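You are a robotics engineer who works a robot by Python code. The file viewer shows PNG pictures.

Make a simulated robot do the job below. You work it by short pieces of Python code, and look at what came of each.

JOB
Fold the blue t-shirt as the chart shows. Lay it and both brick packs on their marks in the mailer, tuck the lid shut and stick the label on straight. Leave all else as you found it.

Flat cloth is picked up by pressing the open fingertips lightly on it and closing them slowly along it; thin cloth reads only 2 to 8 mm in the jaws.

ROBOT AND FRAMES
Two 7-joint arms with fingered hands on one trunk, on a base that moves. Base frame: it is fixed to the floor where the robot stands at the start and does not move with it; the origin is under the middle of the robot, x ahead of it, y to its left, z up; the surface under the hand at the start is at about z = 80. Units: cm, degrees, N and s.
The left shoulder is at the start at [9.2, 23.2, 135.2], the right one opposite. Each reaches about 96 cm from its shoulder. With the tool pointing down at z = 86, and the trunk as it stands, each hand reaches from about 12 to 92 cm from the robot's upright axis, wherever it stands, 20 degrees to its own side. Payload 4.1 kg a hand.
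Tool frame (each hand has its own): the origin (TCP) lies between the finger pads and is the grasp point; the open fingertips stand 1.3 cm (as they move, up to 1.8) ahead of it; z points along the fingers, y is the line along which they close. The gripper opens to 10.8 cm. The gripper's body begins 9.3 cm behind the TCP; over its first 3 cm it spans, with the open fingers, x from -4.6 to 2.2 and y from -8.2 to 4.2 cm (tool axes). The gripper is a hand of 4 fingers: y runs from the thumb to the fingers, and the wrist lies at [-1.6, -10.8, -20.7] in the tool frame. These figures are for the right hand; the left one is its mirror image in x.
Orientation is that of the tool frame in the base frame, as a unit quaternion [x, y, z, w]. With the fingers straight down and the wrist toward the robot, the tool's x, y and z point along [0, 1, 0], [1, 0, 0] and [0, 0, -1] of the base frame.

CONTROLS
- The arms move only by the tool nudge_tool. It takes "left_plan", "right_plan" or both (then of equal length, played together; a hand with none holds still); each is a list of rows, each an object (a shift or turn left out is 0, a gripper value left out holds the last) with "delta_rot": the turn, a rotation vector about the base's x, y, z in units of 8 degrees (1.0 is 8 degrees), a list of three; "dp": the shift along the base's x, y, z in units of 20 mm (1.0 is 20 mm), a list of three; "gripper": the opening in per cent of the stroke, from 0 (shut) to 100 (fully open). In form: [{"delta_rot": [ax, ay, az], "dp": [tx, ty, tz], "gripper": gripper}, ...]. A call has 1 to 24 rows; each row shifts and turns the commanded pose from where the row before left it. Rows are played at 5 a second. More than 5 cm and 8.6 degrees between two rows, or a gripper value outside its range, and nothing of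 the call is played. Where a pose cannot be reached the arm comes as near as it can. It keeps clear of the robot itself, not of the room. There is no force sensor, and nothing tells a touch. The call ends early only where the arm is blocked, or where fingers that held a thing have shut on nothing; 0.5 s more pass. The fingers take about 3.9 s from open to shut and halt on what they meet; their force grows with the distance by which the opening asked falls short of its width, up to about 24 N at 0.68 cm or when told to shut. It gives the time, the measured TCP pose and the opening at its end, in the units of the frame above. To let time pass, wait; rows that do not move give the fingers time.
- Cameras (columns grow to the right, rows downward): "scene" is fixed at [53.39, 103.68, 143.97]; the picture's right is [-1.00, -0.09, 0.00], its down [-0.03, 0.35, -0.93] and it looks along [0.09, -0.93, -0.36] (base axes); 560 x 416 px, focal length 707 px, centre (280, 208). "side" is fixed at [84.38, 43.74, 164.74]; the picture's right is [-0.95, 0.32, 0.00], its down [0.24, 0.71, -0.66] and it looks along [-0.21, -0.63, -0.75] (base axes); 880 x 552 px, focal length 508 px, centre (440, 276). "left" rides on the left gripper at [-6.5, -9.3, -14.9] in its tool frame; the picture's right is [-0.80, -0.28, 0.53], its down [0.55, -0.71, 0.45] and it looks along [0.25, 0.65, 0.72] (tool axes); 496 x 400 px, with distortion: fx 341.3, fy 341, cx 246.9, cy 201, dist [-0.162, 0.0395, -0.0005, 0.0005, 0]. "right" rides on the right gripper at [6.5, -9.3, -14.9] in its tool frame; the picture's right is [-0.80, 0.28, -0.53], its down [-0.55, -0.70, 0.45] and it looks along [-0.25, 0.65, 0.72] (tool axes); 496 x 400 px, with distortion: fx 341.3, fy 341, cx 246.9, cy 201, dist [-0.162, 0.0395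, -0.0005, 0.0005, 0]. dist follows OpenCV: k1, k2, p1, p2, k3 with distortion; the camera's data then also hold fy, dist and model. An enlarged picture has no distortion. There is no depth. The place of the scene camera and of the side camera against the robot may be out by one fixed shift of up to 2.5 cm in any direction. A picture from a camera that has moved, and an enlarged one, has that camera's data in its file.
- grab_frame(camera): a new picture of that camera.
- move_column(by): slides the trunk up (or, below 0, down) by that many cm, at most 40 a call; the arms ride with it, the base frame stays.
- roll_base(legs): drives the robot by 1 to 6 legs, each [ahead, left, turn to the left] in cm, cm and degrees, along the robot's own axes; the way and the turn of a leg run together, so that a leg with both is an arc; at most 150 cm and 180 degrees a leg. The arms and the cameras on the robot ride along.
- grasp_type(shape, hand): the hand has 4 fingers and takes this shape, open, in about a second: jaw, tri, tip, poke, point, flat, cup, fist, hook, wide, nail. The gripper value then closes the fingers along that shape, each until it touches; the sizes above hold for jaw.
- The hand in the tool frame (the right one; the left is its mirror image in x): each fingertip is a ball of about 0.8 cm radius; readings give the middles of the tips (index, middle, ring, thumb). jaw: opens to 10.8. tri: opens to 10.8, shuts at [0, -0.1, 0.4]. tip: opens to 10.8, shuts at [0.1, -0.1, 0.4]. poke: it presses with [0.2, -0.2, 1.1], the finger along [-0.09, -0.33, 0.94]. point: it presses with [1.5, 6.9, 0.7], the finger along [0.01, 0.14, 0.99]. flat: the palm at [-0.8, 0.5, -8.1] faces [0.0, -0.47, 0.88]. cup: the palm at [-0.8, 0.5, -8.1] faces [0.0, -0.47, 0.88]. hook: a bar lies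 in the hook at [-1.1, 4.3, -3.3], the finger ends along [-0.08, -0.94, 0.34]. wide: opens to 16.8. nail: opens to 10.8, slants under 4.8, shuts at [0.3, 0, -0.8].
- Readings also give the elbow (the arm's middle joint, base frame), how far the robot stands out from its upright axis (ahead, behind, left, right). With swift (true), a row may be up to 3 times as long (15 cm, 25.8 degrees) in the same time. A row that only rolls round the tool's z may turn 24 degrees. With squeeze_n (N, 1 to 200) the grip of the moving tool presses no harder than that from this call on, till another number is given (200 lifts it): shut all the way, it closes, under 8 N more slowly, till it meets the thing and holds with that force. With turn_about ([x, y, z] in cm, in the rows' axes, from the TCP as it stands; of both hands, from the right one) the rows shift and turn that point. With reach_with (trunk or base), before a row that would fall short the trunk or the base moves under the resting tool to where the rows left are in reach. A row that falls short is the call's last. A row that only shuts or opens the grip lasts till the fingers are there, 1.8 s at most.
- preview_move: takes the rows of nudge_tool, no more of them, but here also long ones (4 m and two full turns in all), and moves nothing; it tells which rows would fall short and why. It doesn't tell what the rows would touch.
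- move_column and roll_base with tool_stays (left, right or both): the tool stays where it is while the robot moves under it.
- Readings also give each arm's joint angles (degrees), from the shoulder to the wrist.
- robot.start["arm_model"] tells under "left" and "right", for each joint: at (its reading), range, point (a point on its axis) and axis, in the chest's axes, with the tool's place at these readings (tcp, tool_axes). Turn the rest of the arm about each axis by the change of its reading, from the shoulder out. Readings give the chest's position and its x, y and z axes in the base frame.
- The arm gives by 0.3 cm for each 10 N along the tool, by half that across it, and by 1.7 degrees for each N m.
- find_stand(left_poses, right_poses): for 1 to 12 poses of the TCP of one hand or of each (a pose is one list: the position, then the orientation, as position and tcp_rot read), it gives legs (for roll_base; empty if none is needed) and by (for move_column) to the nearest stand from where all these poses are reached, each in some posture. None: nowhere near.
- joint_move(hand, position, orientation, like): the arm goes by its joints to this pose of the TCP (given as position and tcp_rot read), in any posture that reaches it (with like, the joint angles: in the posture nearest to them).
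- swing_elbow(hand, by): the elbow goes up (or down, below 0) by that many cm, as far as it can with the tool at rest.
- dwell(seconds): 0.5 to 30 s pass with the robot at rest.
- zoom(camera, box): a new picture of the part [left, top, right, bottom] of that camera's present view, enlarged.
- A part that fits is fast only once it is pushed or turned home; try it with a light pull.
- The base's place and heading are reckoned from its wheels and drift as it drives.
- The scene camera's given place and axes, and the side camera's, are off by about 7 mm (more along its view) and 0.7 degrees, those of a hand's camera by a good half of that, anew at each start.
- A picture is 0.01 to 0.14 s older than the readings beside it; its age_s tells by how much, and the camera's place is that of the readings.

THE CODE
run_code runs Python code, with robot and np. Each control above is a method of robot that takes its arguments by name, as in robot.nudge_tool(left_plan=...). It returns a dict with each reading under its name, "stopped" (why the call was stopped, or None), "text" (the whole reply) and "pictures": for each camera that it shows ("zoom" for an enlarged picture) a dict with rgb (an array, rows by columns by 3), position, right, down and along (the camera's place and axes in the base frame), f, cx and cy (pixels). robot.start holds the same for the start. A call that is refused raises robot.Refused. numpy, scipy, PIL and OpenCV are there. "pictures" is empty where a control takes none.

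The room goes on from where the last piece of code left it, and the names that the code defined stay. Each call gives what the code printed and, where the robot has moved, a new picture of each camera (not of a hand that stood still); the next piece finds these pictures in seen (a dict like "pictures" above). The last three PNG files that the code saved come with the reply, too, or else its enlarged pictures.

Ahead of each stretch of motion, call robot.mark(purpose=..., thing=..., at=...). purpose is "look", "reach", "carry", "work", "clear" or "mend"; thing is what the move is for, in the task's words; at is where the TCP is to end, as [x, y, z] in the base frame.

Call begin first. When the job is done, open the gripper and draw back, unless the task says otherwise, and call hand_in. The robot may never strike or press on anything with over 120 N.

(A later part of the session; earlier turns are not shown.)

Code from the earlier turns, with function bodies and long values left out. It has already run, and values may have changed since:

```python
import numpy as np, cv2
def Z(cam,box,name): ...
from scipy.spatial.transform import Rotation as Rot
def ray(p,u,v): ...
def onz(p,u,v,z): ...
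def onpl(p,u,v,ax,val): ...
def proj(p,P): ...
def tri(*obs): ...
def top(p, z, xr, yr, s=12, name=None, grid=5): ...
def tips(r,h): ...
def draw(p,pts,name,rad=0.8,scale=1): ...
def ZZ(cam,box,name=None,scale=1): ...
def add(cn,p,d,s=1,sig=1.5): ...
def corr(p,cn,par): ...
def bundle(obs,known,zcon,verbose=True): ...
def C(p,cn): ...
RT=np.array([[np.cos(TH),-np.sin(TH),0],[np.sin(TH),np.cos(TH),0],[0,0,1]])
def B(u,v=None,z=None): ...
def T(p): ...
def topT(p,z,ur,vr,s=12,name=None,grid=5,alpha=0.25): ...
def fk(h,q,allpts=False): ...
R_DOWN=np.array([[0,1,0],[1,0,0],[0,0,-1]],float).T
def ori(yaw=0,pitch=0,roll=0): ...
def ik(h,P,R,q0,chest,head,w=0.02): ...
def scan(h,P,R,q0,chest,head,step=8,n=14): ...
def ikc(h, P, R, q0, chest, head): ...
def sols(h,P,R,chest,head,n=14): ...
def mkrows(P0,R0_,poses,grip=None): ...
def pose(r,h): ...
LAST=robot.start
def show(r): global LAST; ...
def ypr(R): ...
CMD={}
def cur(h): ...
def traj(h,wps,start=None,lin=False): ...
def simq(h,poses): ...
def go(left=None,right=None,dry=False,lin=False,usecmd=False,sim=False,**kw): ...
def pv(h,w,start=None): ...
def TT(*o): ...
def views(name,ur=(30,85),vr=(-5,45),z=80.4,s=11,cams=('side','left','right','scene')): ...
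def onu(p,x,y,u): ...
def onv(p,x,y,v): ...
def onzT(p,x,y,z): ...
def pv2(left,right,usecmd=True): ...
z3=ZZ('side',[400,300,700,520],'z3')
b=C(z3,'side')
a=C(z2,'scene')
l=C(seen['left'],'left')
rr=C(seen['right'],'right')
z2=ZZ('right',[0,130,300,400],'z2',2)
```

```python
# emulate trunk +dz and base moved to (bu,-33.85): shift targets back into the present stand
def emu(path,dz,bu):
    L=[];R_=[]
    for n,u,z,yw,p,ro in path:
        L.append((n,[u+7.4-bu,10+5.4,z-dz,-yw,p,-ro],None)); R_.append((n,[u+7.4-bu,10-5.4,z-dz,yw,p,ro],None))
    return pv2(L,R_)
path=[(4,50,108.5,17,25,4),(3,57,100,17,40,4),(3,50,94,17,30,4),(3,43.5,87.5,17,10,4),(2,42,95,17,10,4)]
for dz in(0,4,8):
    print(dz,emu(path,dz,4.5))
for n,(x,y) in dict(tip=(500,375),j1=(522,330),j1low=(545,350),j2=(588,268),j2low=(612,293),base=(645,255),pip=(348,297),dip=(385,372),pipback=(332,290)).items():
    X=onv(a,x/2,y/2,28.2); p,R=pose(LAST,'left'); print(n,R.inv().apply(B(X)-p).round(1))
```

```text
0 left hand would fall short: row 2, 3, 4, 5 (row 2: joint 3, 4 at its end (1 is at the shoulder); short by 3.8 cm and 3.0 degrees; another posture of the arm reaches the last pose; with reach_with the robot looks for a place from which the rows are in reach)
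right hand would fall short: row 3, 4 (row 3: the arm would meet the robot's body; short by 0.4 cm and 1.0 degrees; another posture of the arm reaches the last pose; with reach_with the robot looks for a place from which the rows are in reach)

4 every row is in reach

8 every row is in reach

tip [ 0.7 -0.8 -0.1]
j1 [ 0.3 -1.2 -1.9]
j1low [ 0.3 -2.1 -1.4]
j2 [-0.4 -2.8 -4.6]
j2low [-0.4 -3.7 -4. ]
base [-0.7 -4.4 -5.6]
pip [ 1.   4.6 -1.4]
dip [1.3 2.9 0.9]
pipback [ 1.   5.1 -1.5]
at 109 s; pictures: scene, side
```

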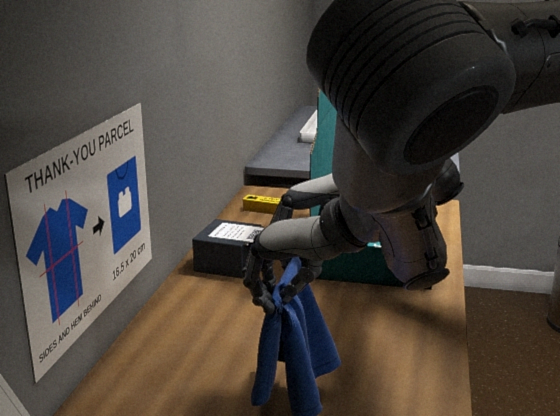

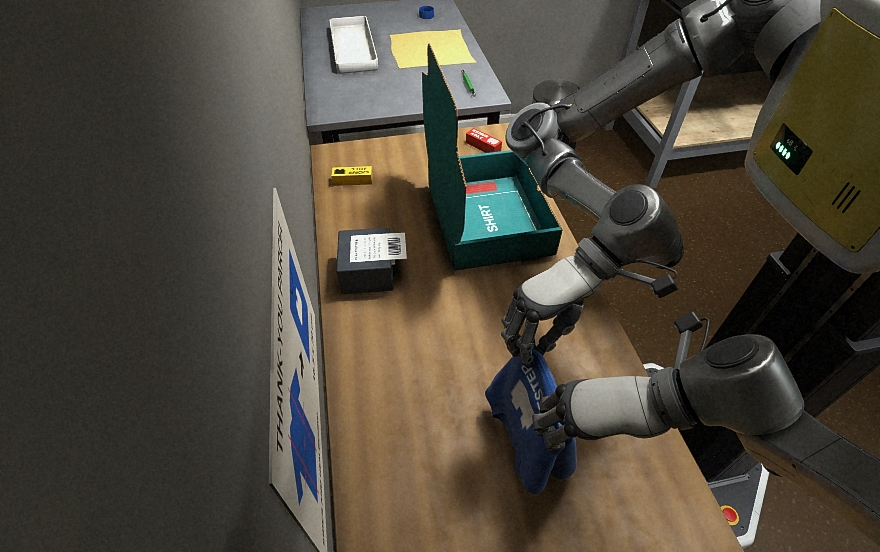

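```python
def hp(yaw,pitch,roll):
    M=Rot.from_euler('y',-pitch,degrees=True)*Rot.from_euler('z',yaw,degrees=True)*Rot.from_euler('x',roll,degrees=True)
    return ypr(Rot.from_matrix(RT@M.as_matrix()@R_DOWN))
def both(path,half=5.45):
    L=[];R_=[]
    for n,u,v,z,yw,p,ro,g in path:
        L.append((n,[u,v+half,z]+hp(-yw,p,-ro),g)); R_.append((n,[u,v-half,z]+hp(yw,p,ro),g))
    return dict(left=L,right=R_)
robot.mark(purpose='carry',thing='folded blue t-shirt',at=B(50,-28.4,108.5).round(1).tolist())
r=robot.move_column(by=6); show(r)
for h in('left','right'): CMD[h]=np.array(CMD[h])+[0,0,6,0,0,0]
r=go(**both([(14,53,10,108.5,17,28,3,None)],half=5.5),usecmd=True)
z2=ZZ('scene',[150,150,430,380],'z2',2)
```

```text
t=110.3 stopped=None
left: T[57.73, 27.45, 106.01] yaw -6.0 z[0.178, -0.194, -0.965] gap 0.46 q[78, 68, -125, 137, -13, -60, 131] elbow[41.0, 62.0, 142.0]
      tips [[-0.79, 1.28, 0.57], [0.94, 1.28, 0.56], [2.76, 0.6, 0.01], [-0.24, -0.41, 0.13]]
right: T[57.76, 16.59, 105.98] yaw 5.8 z[0.184, 0.193, -0.964] gap 0.68 q[46, 24, -78, 125, -1, -94, 93] elbow[44.0, -23.0, 115.0]
      tips [[1.06, 1.22, 0.41], [-0.89, 1.31, 0.32], [-2.73, 0.72, -0.04], [0.19, -0.5, 0.13]]
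base [8.58, 9.04, -6.8] chest [9.08, 8.79, 138.9] out [56.0, 29.0, 61.0, 39.0]
t=115.0 stopped=None
left: T[53.2, 15.41, 108.56] yaw -18.8 z[0.454, -0.049, -0.89] gap 0.43 q[74, 40, -123, 142, -16, -101, 118] elbow[51.0, 49.0, 133.0]
      tips [[-0.79, 1.28, 0.57], [1.03, 1.17, 0.49], [2.74, 0.49, 0.03], [-0.24, -0.41, 0.13]]
right: T[53.04, 4.4, 108.52] yaw 19.3 z[0.456, 0.042, -0.889] gap 0.41 q[43, 42, -92, 141, -25, -96, 85] elbow[41.0, -34.0, 118.0]
      tips [[0.91, 1.28, 0.52], [-0.92, 1.26, 0.45], [-2.71, 0.59, -0.04], [0.21, -0.39, 0.15]]
base [8.58, 9.04, -6.8] chest [9.02, 8.65, 138.9] out [52.0, 29.0, 47.0, 51.0]
at 116 s; pictures: scene, right, left, side, z2.png
```

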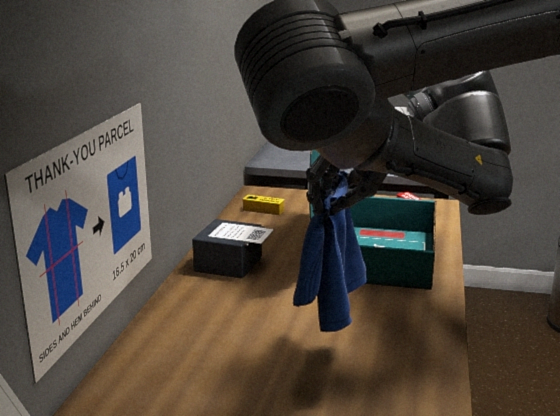

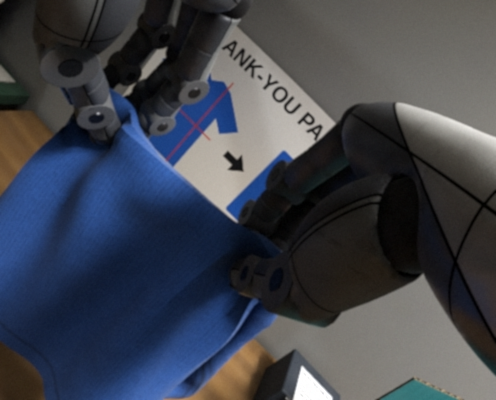

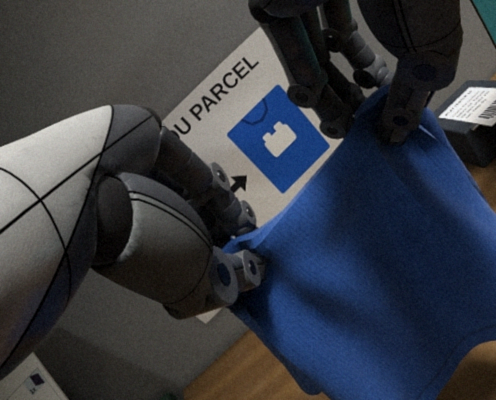

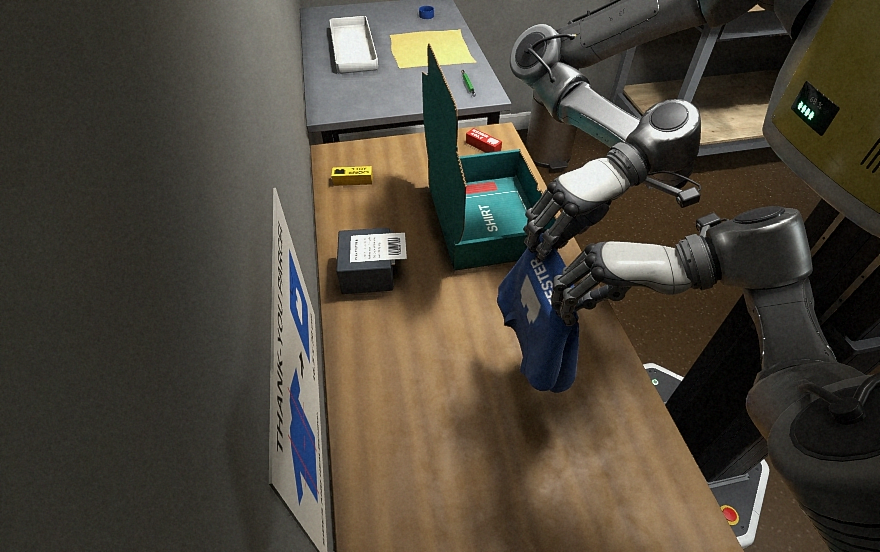

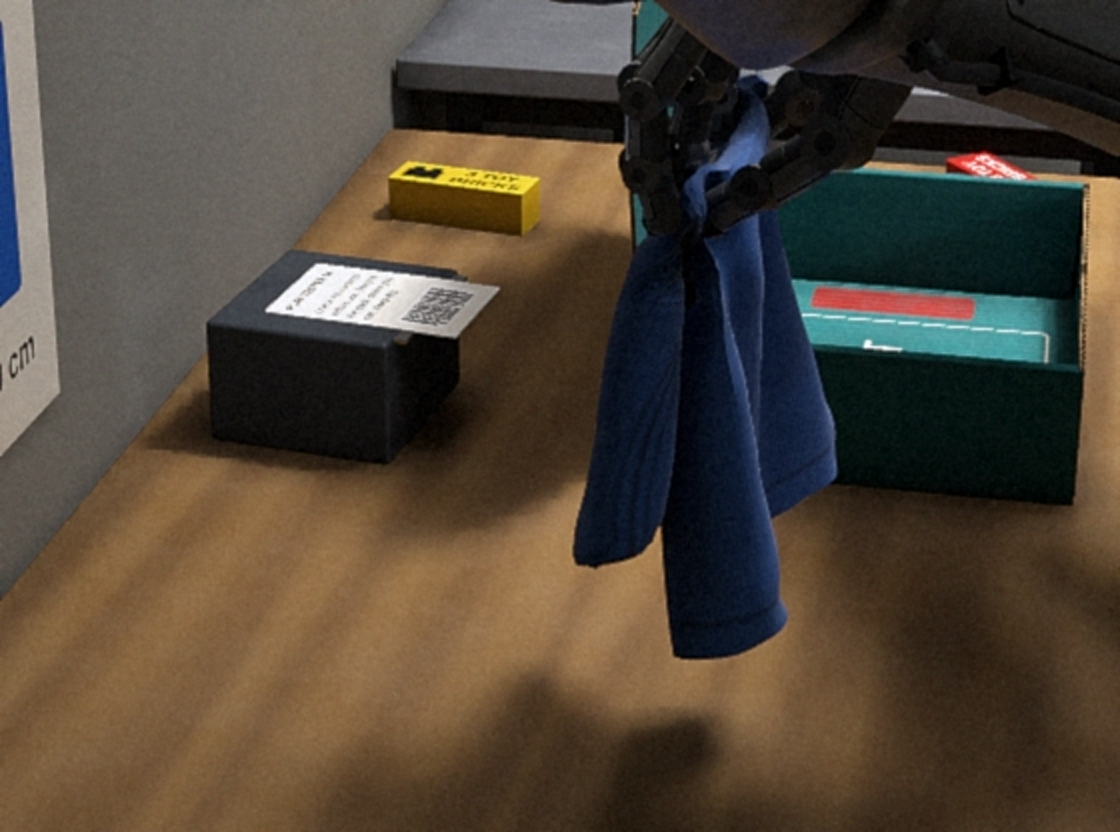

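```python
print('bin',onzT(C(seen['side'],'side'),552,165,20).round(0))
def roll(du,dv):
    d=B(du,dv,0)[:2]; hd=np.radians(LAST['robot x, y, heading'][2])
    loc=np.array([[np.cos(hd),np.sin(hd)],[-np.sin(hd),np.cos(hd)]])@d
    b0=np.array(LAST['robot x, y, heading'])
    r=robot.roll_base(legs=[[float(loc[0]),float(loc[1]),0.0]]); show(r)
    b1=np.array(r['robot x, y, heading']); dh=b1[2]-b0[2]
    Rz=Rot.from_euler('z',dh,degrees=True).as_matrix()
    for h in CMD:
        x=np.array(CMD[h],float); P=Rz@(B(x[:3])-[b0[0],b0[1],0])+[b1[0],b1[1],0]
        x[:3]=T(P); x[3]+=dh; CMD[h]=x
    return r
r=roll(-3,-43.75)
print(CMD)
z2=ZZ('scene',[260,110,480,300],'z2',2)
z3=ZZ('side',[400,60,680,290],'z3')
```

```text
bin [ -11. -126.   20.]
t=118.9 stopped=None
left: T[50.42, -27.19, 108.6] yaw -18.4 z[0.454, -0.044, -0.89] gap 0.43 q[74, 40, -123, 142, -17, -101, 118] elbow[48.0, 6.0, 133.0]
      tips [[-0.79, 1.28, 0.57], [1.01, 1.28, 0.49], [2.74, 0.49, 0.03], [-0.24, -0.41, 0.13]]
right: T[50.4, -38.23, 108.54] yaw 19.7 z[0.459, 0.053, -0.887] gap 0.41 q[43, 42, -93, 141, -26, -96, 85] elbow[39.0, -77.0, 118.0]
      tips [[1.0, 1.23, 0.46], [-0.92, 1.26, 0.45], [-2.71, 0.59, -0.04], [0.21, -0.39, 0.15]]
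base [0.67, -33.26, -6.1] chest [0.88, -33.69, 138.9] out [52.0, 29.0, 47.0, 51.0]
{'left': array([ 50.45904404, -26.90506015, 108.5       , -15.77149044,
        26.79648153,   5.21320985]), 'right': array([ 50.59343105, -37.90423921, 108.5       ,  17.17149044,
        26.79648153,  -5.21320985])}
at 121 s; pictures: scene, right, left, side, z2.png, z3.png
```

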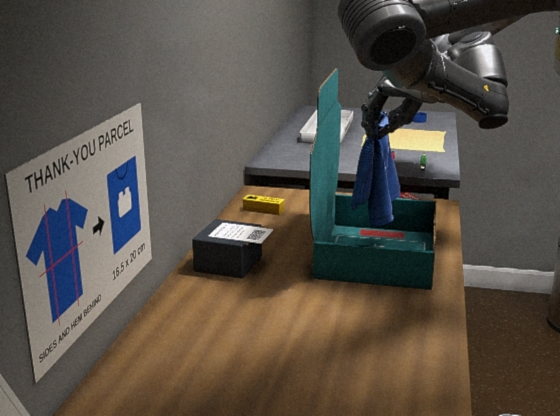

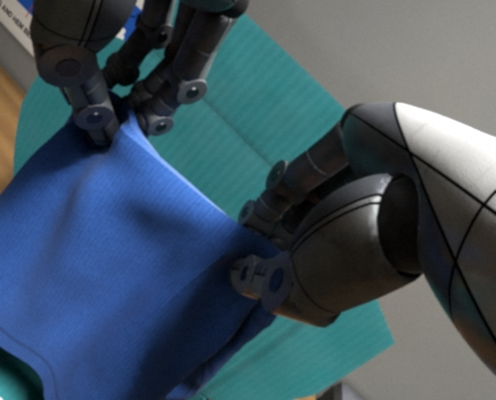

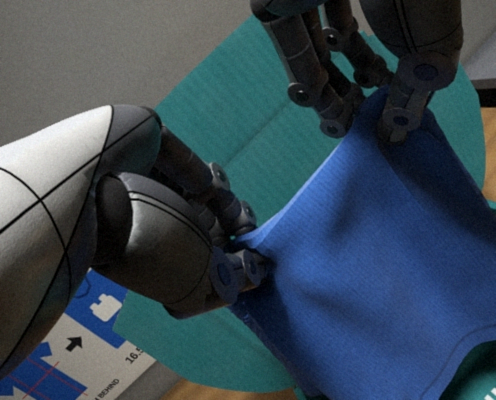

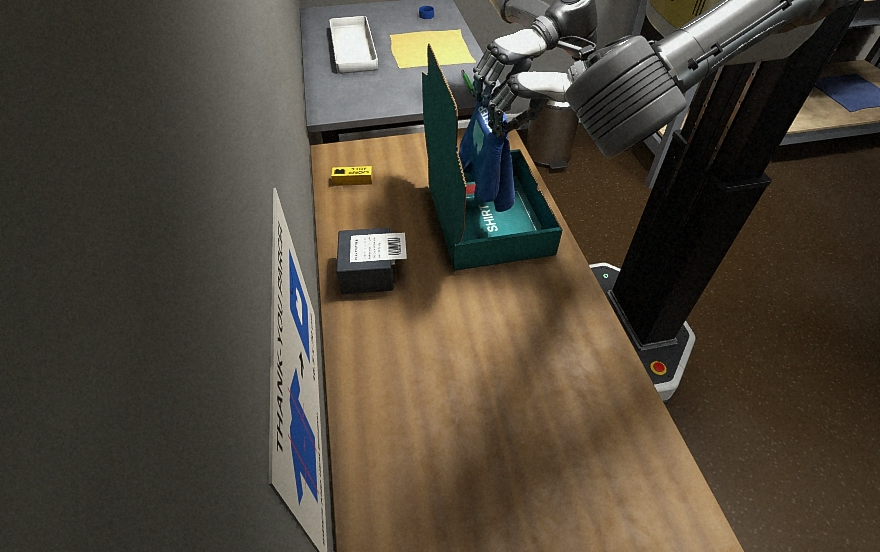

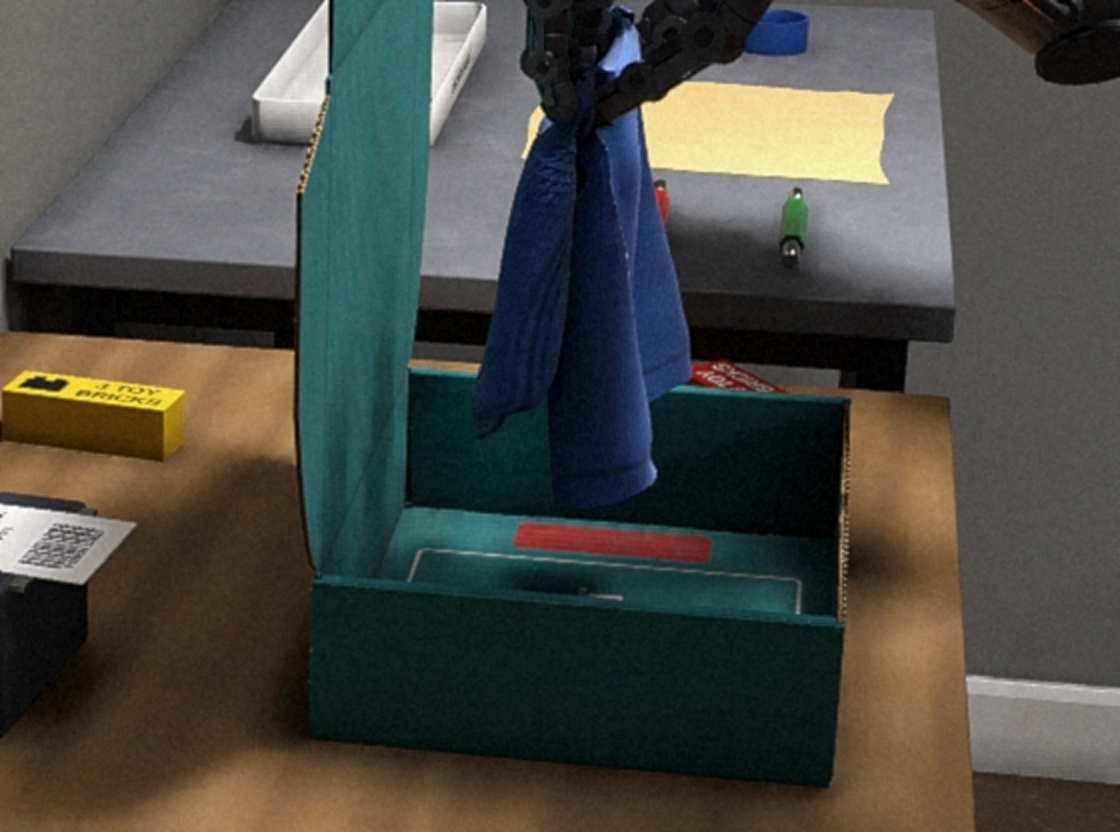

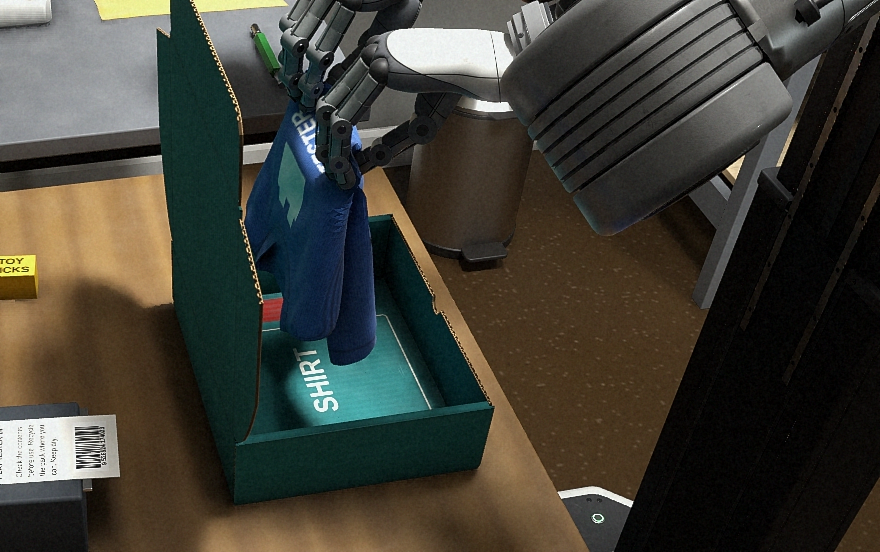

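```python
b=C(z3,'side');a=C(z2,'scene')
pts=np.vstack([tips(LAST,'left'),tips(LAST,'right')])
zz=C(ZZ('side',[465,70,555,145]),'side'); draw(zz,pts,'z1')
zz2=C(ZZ('scene',[350,100,420,152]),'scene'); draw(zz2,pts,'z2',scale=2)
print(proj(zz,pts).round(0).tolist(),(proj(zz2,pts)*2).round(0).tolist())
print('collar L corner',TT((b,284,331),(a,240,219)))
print('hem L outer',TT((b,375,347),(a,328,238)))
print('hem L inner',TT((b,332,363),(a,278,251)))
print('hem R',[onv(a,345,187,v).round(1) for v in(-37,-39,-41)])
```

```text
[[330.0, 432.0], [332.0, 463.0], [368.0, 495.0], [394.0, 457.0], [253.0, 260.0], [216.0, 222.0], [208.0, 176.0], [284.0, 245.0]] [[329.0, 521.0], [279.0, 535.0], [298.0, 558.0], [441.0, 572.0], [406.0, 360.0], [375.0, 311.0], [410.0, 257.0], [511.0, 371.0]]
collar L corner (array([ 54.69, -28.22,  92.01]), [0.02, 0.02])
hem L outer (array([ 46.61, -25.5 ,  91.47]), [0.45, 0.45])
hem L inner (array([ 50.82, -25.26,  90.18]), [0.08, 0.08])
hem R [array([ 45.4, -37. ,  92.8]), array([ 45.5, -39. ,  92.1]), array([ 45.6, -41. ,  91.4])]
at 121 s; pictures: z1.png, z2.png
```

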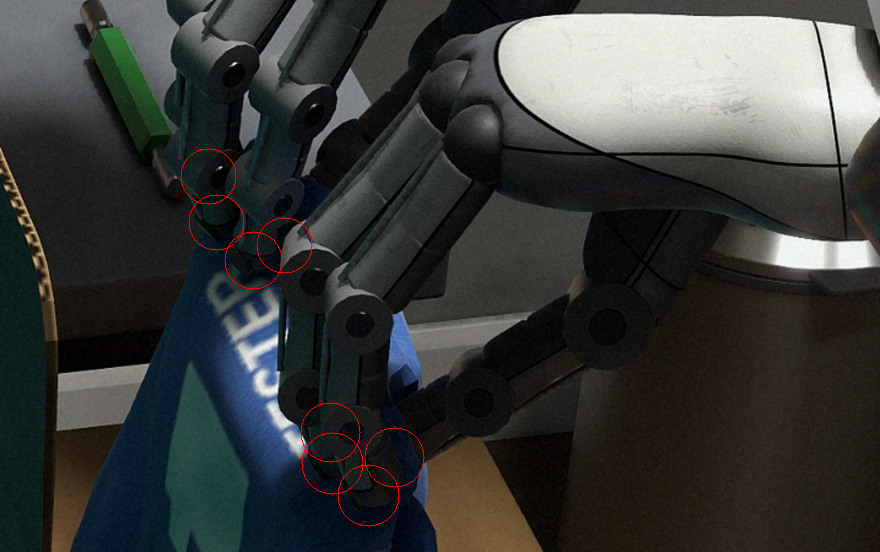

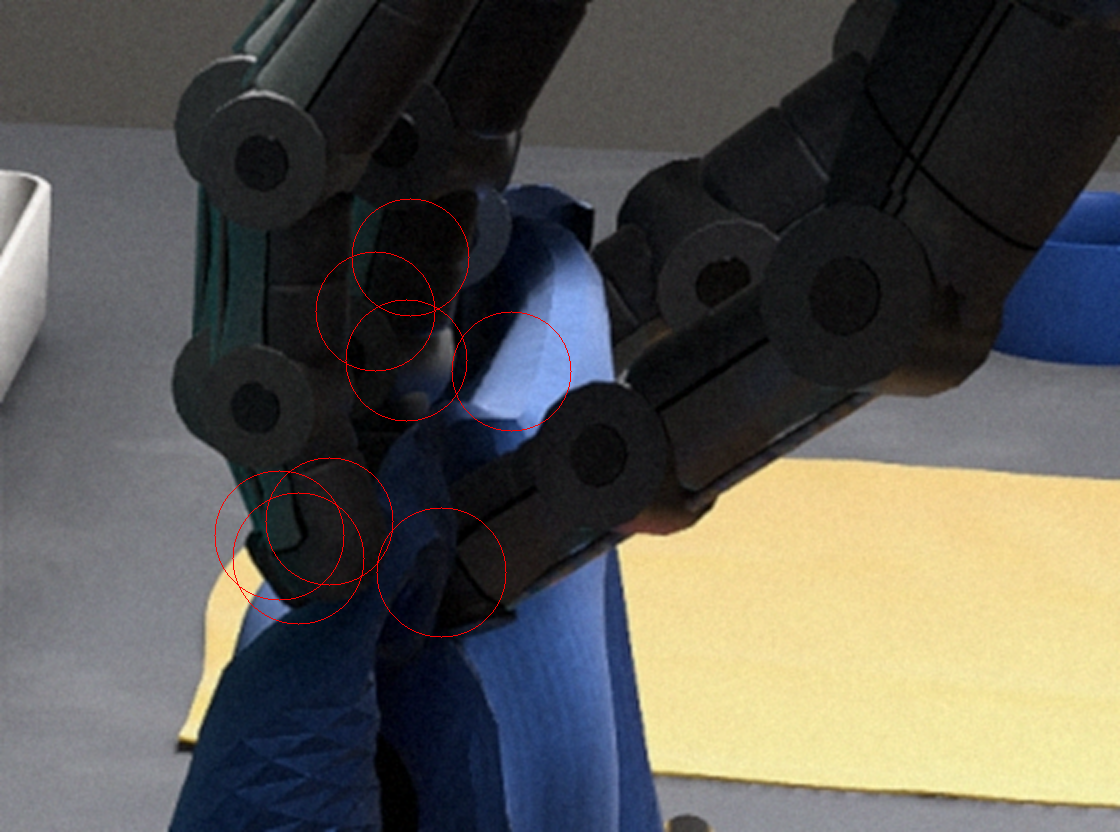

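```python
robot.mark(purpose='carry',thing='folded blue t-shirt',at=B(44,-27.7,87.5).round(1).tolist())
print('lid',[onu(a,x/2,y/2,61.2).round(1) for x,y in((330,78),(300,192))],TT((b,242,208),(a,165,39)),TT((b,262,302),(a,150,96)))
full=both([(3,58,-33.2,104,17,48,3,None),(2,58,-33.2,98,17,48,3,None),(3,49,-33.2,93,17,35,3,None),(3,44,-33.2,87.5,17,12,3,None)],half=5.5)
print(pv2(full['left'],full['right']))
r=go(**both([(14,57.8,-33.2,104,17,48,3,None)],half=5.5),usecmd=True)
z2=ZZ('scene',[260,110,480,300],'z2',2)
z3=ZZ('side',[400,60,680,290],'z3')
```

```text
lid [array([ 61.2, -22.3, 110.5]), array([ 61.2, -14.9, 107.5])] (array([ 60.85, -20.47, 111.05]), [0.07, 0.07]) (array([ 60.92, -13.43, 107.92]), [0.04, 0.04])
every row is in reach

t=124.0 stopped=None
left: T[57.66, -27.94, 104.09] yaw -24.6 z[0.729, -0.045, -0.683] gap 0.38 q[62, 37, -119, 118, -39, -97, 113] elbow[45.0, 6.0, 125.0]
      tips [[-0.79, 1.28, 0.57], [1.01, 1.28, 0.49], [2.74, 0.49, 0.03], [-0.2, -0.32, 0.1]]
right: T[57.55, -38.92, 104.02] yaw 24.5 z[0.736, 0.053, -0.675] gap 0.41 q[41, 42, -96, 118, -49, -83, 97] elbow[37.0, -77.0, 117.0]
      tips [[0.97, 1.43, 0.57], [-1.02, 1.32, 0.54], [-2.68, 0.49, 0.02], [0.22, -0.42, 0.09]]
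base [0.67, -33.26, -6.1] chest [0.92, -33.69, 138.88] out [56.0, 29.0, 47.0, 52.0]
at 125 s; pictures: scene, right, left, side, z2.png, z3.png
```

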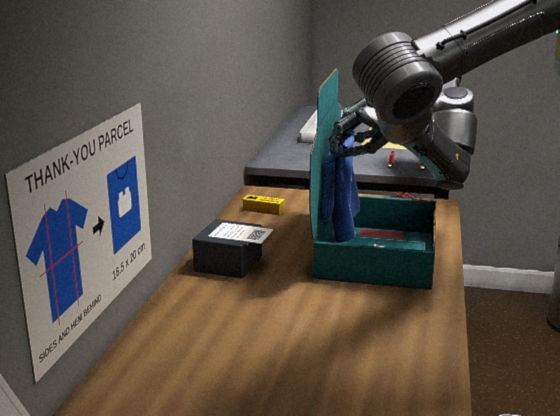

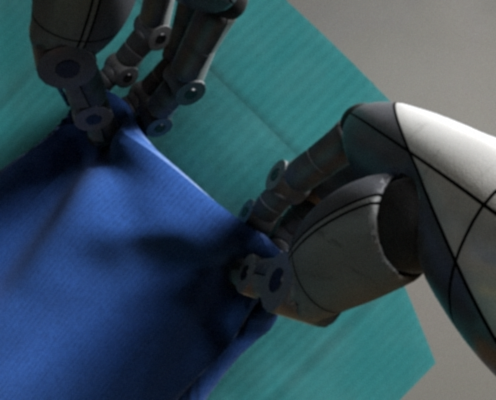

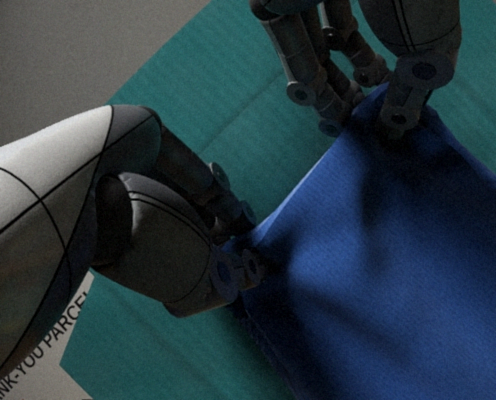

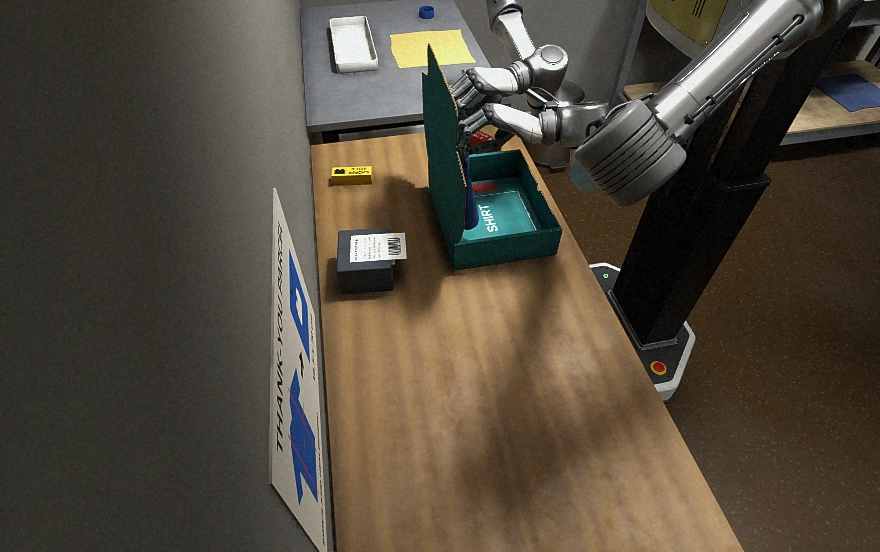

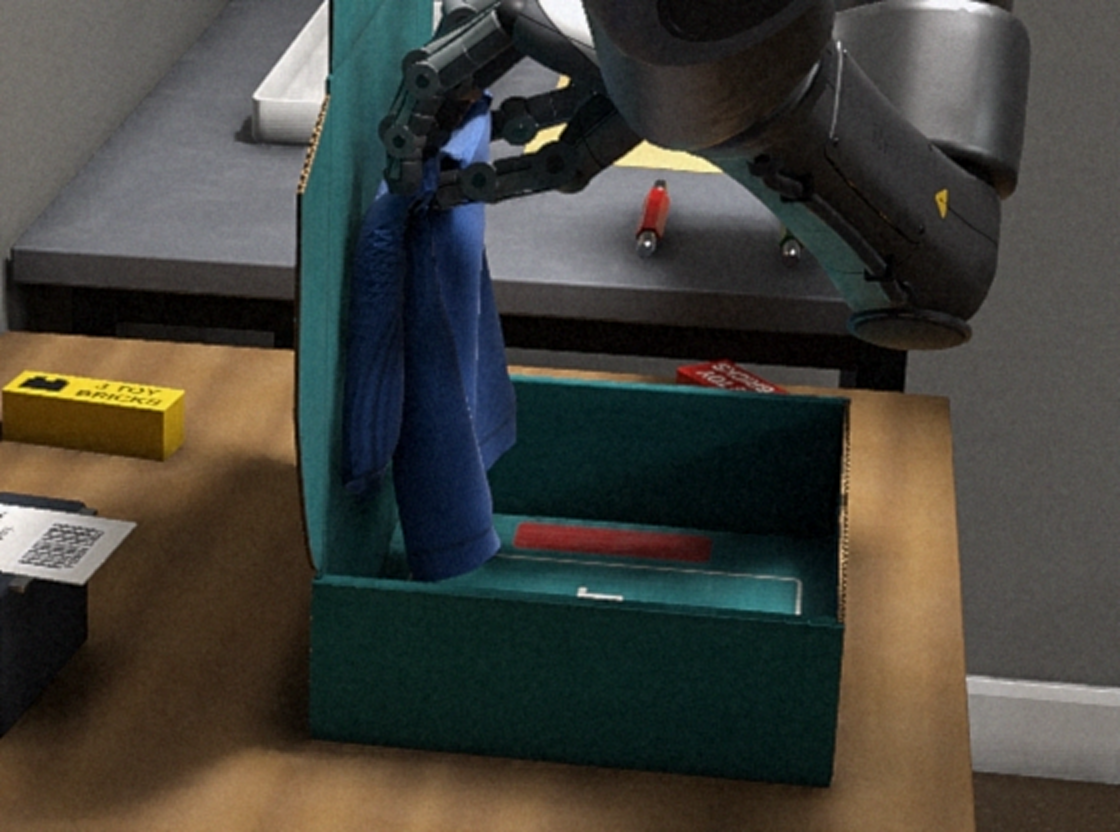

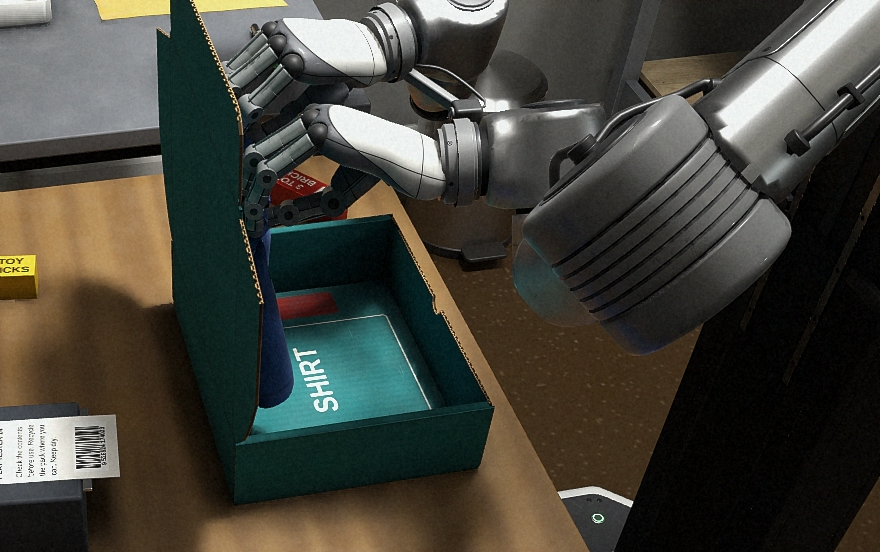

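```python
r=go(**both([(6,58.2,-33.2,98.2,17,48,3,None),(2,57.2,-33.2,96.8,17,48,3,None),(6,50.5,-33.2,94.8,17,42,3,None)],half=5.5),usecmd=True)
z2=ZZ('scene',[290,140,460,290],'z2',2)
z3=ZZ('side',[430,120,600,280],'z3')
```

```text
t=128.1 stopped=None
left: T[50.31, -27.95, 94.97] yaw -22.1 z[0.655, -0.05, -0.754] gap 0.38 q[49, 33, -120, 113, -44, -96, 114] elbow[40.0, 6.0, 118.0]
      tips [[-0.79, 1.28, 0.57], [1.01, 1.28, 0.49], [2.74, 0.49, 0.03], [-0.2, -0.32, 0.1]]
right: T[50.19, -39.01, 94.87] yaw 22.4 z[0.66, 0.05, -0.749] gap 0.41 q[32, 39, -101, 112, -55, -84, 101] elbow[33.0, -77.0, 113.0]
      tips [[0.97, 1.43, 0.57], [-1.02, 1.32, 0.54], [-2.68, 0.49, 0.02], [0.22, -0.42, 0.09]]
base [0.67, -33.26, -6.1] chest [0.77, -33.66, 138.97] out [49.0, 29.0, 47.0, 51.0]
at 129 s; pictures: scene, right, left, side, z2.png, z3.png
```

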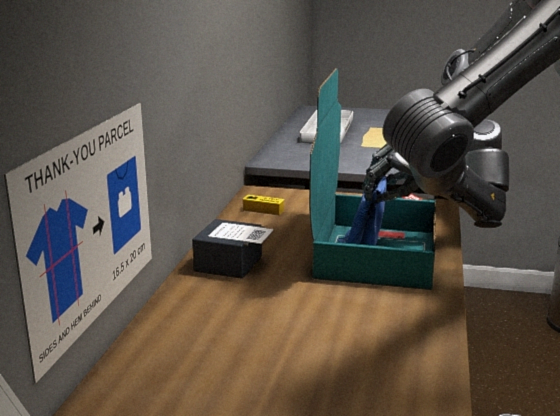

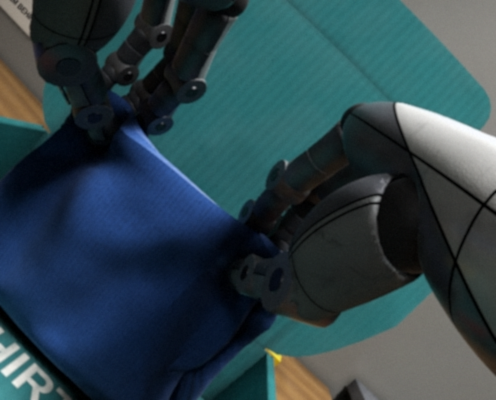

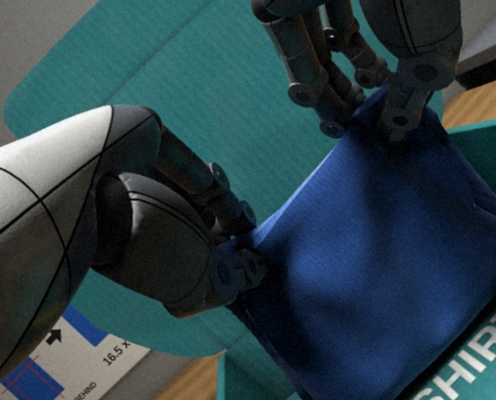

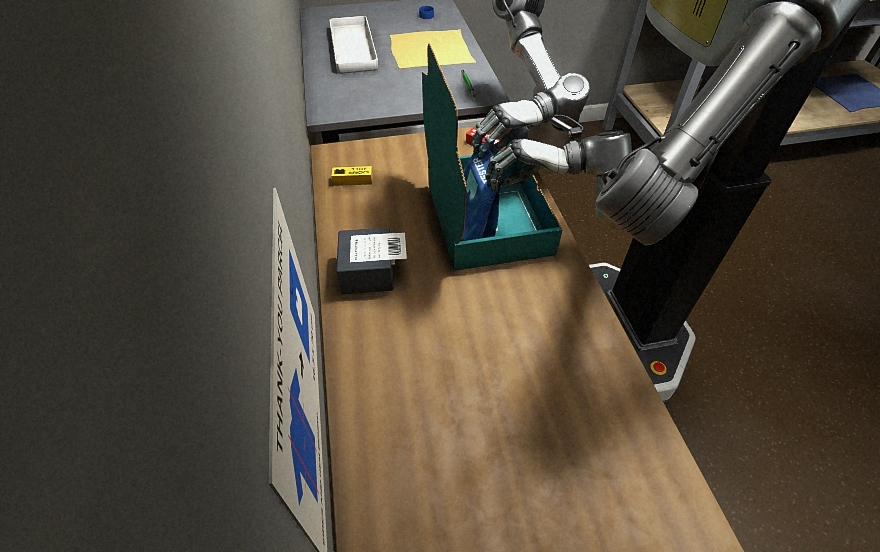

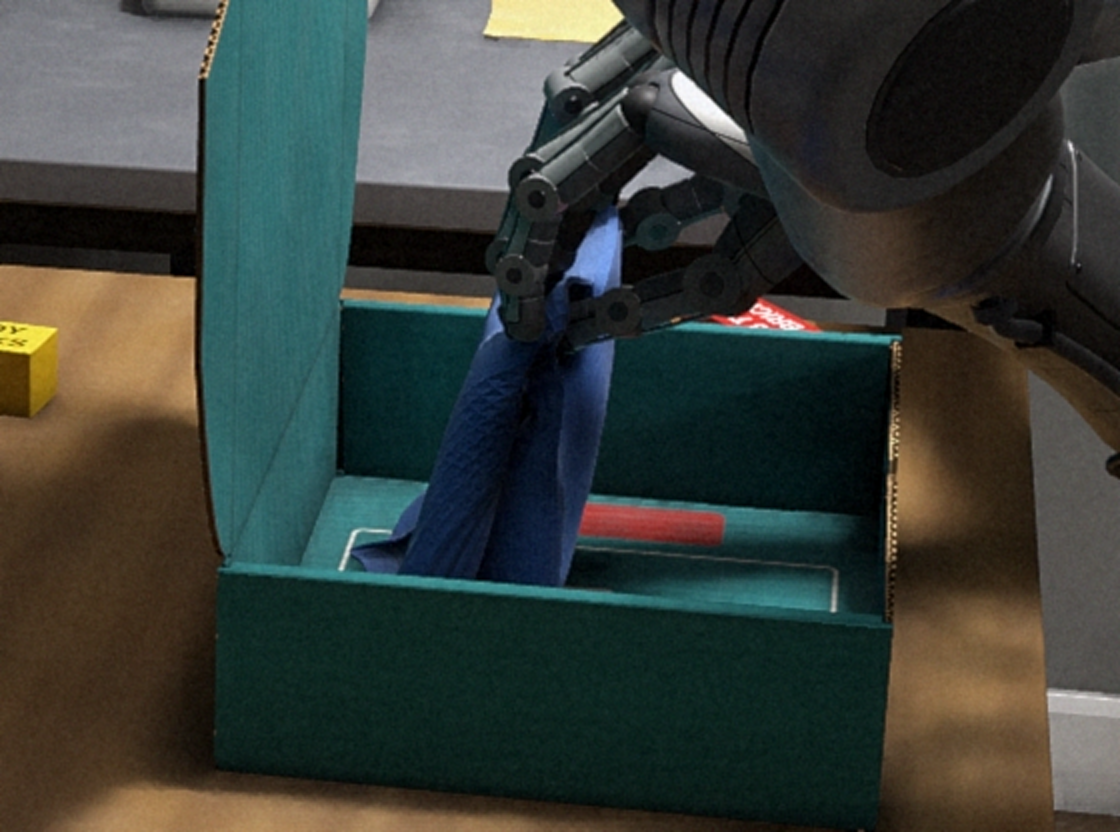

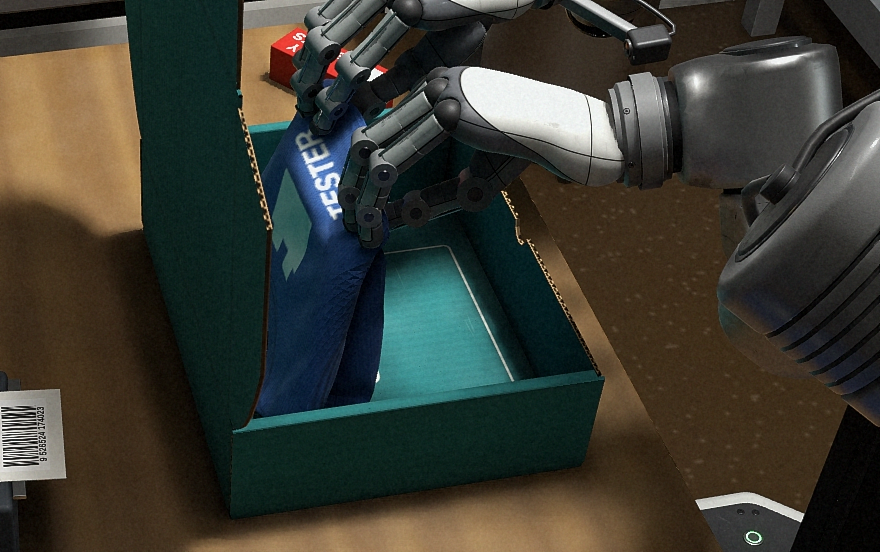

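```python
l=C(seen['left'],'left');rr=C(seen['right'],'right')
print('heel',[onzT(l,x,y,81).round(1) for x,y in((402,398),(450,340),(492,292))],[onzT(rr,x,y,81).round(1) for x,y in((2,311),(40,353),(82,398))])
r=go(**both([(7,54.3,-33.2,93.2,17,42,3,None)],half=5.5),usecmd=True)
z2=ZZ('scene',[290,140,460,290],'z2',2)
z3=ZZ('side',[430,120,600,280],'z3')
```

```text
heel [array([ 50.9, -28.4,  81. ]), array([ 51.5, -33.4,  81. ]), array([ 51.7, -37.8,  81. ])] [array([ 51. , -30.1,  81. ]), array([ 51. , -33.8,  81. ]), array([ 50.8, -37.8,  81. ])]
t=131.0 stopped=None
left: T[54.17, -27.94, 93.3] yaw -22.1 z[0.655, -0.05, -0.754] gap 0.38 q[51, 33, -119, 107, -42, -91, 117] elbow[41.0, 6.0, 118.0]
      tips [[-0.79, 1.28, 0.57], [0.97, 1.23, 0.53], [2.74, 0.49, 0.03], [-0.2, -0.32, 0.1]]
right: T[54.03, -39.0, 93.29] yaw 22.4 z[0.662, 0.05, -0.748] gap 0.41 q[34, 38, -100, 107, -53, -80, 105] elbow[34.0, -76.0, 113.0]
      tips [[0.97, 1.43, 0.57], [-1.02, 1.32, 0.54], [-2.68, 0.49, 0.02], [0.22, -0.42, 0.09]]
base [0.67, -33.26, -6.1] chest [0.87, -33.67, 138.95] out [53.0, 29.0, 46.0, 51.0]
at 131 s; pictures: scene, right, left, side, z2.png, z3.png
```

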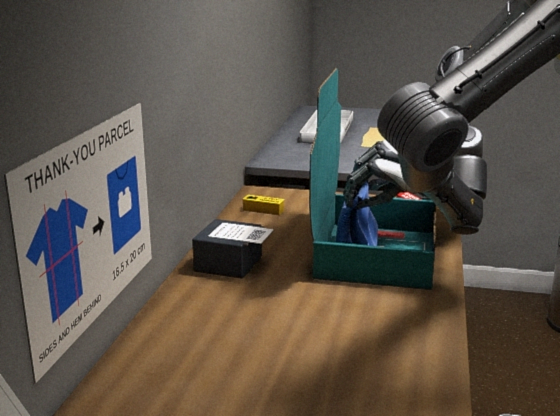

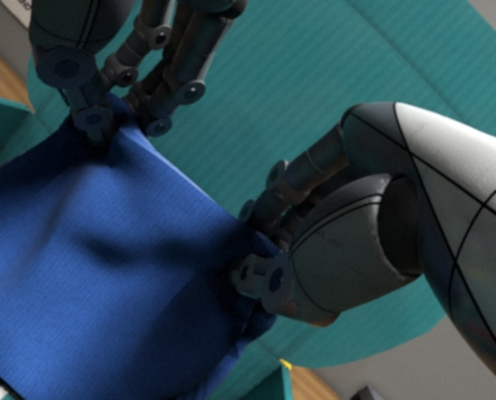

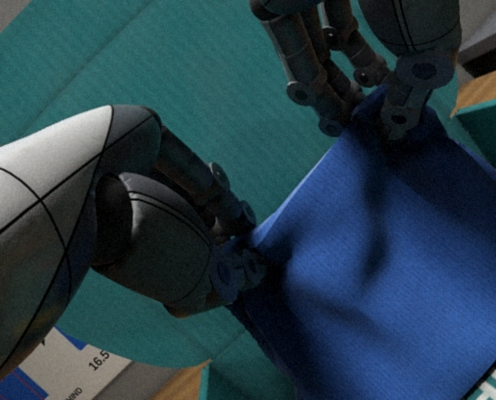

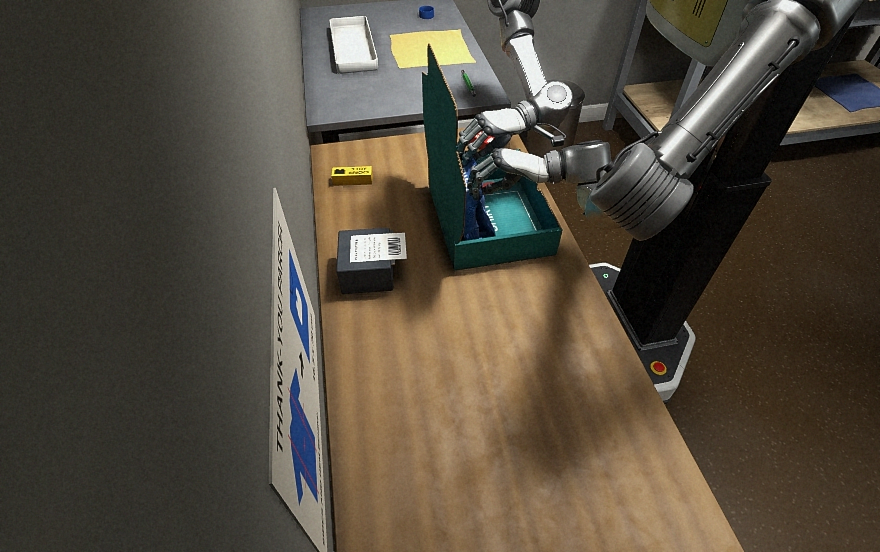

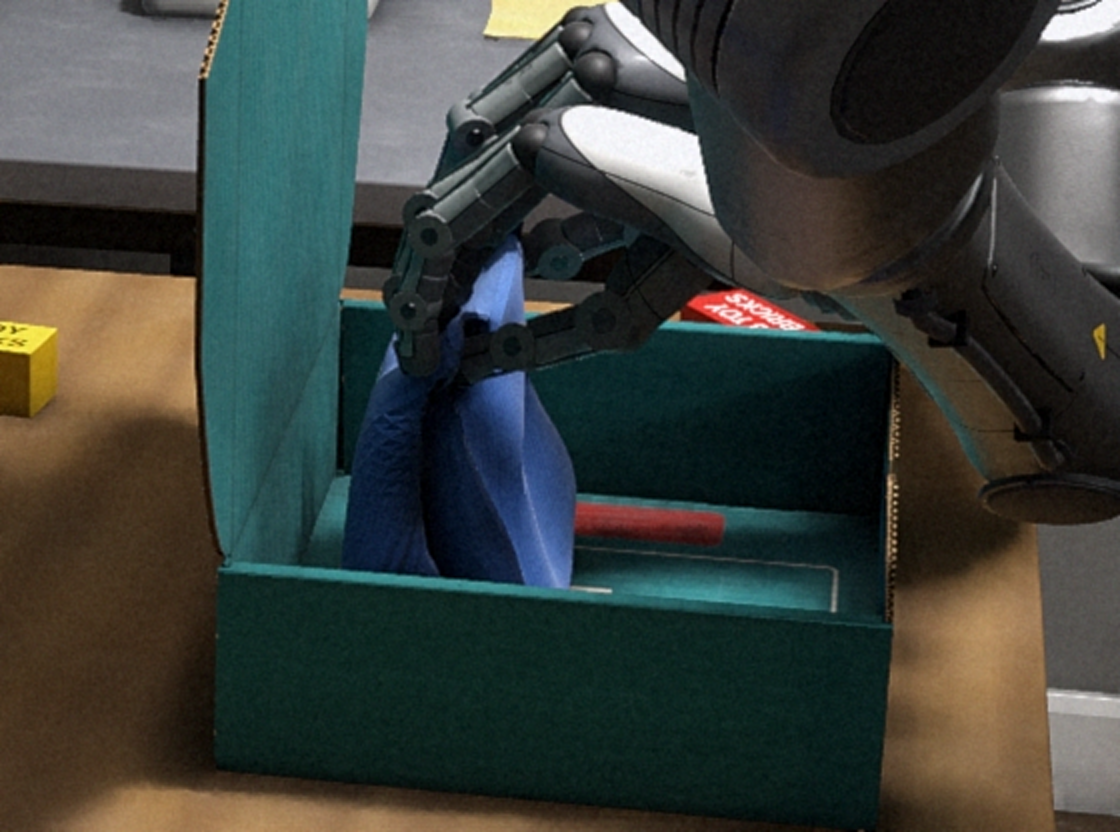

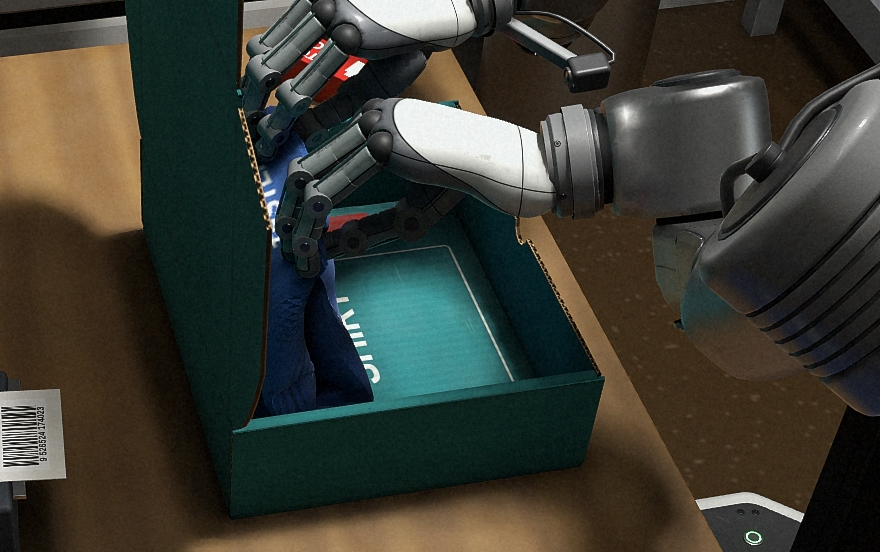

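```python
r=go(**both([(6,49.5,-33.2,92.8,17,36,3,None),(6,46,-33.2,89.8,17,22,3,None),(6,44,-33.2,86.6,17,7,3,None)],half=5.5),usecmd=True)
z2=ZZ('scene',[290,140,460,290],'z2',2)
z3=ZZ('side',[430,120,600,280],'z3')
```

```text
t=135.9 stopped=None
left: T[43.85, -28.0, 86.76] yaw -16.9 z[0.106, -0.049, -0.993] gap 0.38 q[49, 36, -117, 119, -17, -78, 114] elbow[40.0, 8.0, 118.0]
      tips [[-0.79, 1.28, 0.57], [0.97, 1.23, 0.53], [2.74, 0.49, 0.03], [-0.18, -0.38, 0.04]]
right: T[43.78, -39.08, 86.61] yaw 17.0 z[0.112, 0.049, -0.992] gap 0.38 q[32, 40, -99, 120, -22, -75, 98] elbow[32.0, -78.0, 113.0]
      tips [[0.87, 1.31, 0.49], [-0.97, 1.2, 0.53], [-2.68, 0.49, 0.02], [0.18, -0.53, 0.26]]
base [0.67, -33.26, -6.1] chest [0.81, -33.67, 138.92] out [45.0, 29.0, 49.0, 52.0]
at 136 s; pictures: scene, right, left, side, z2.png, z3.png
```

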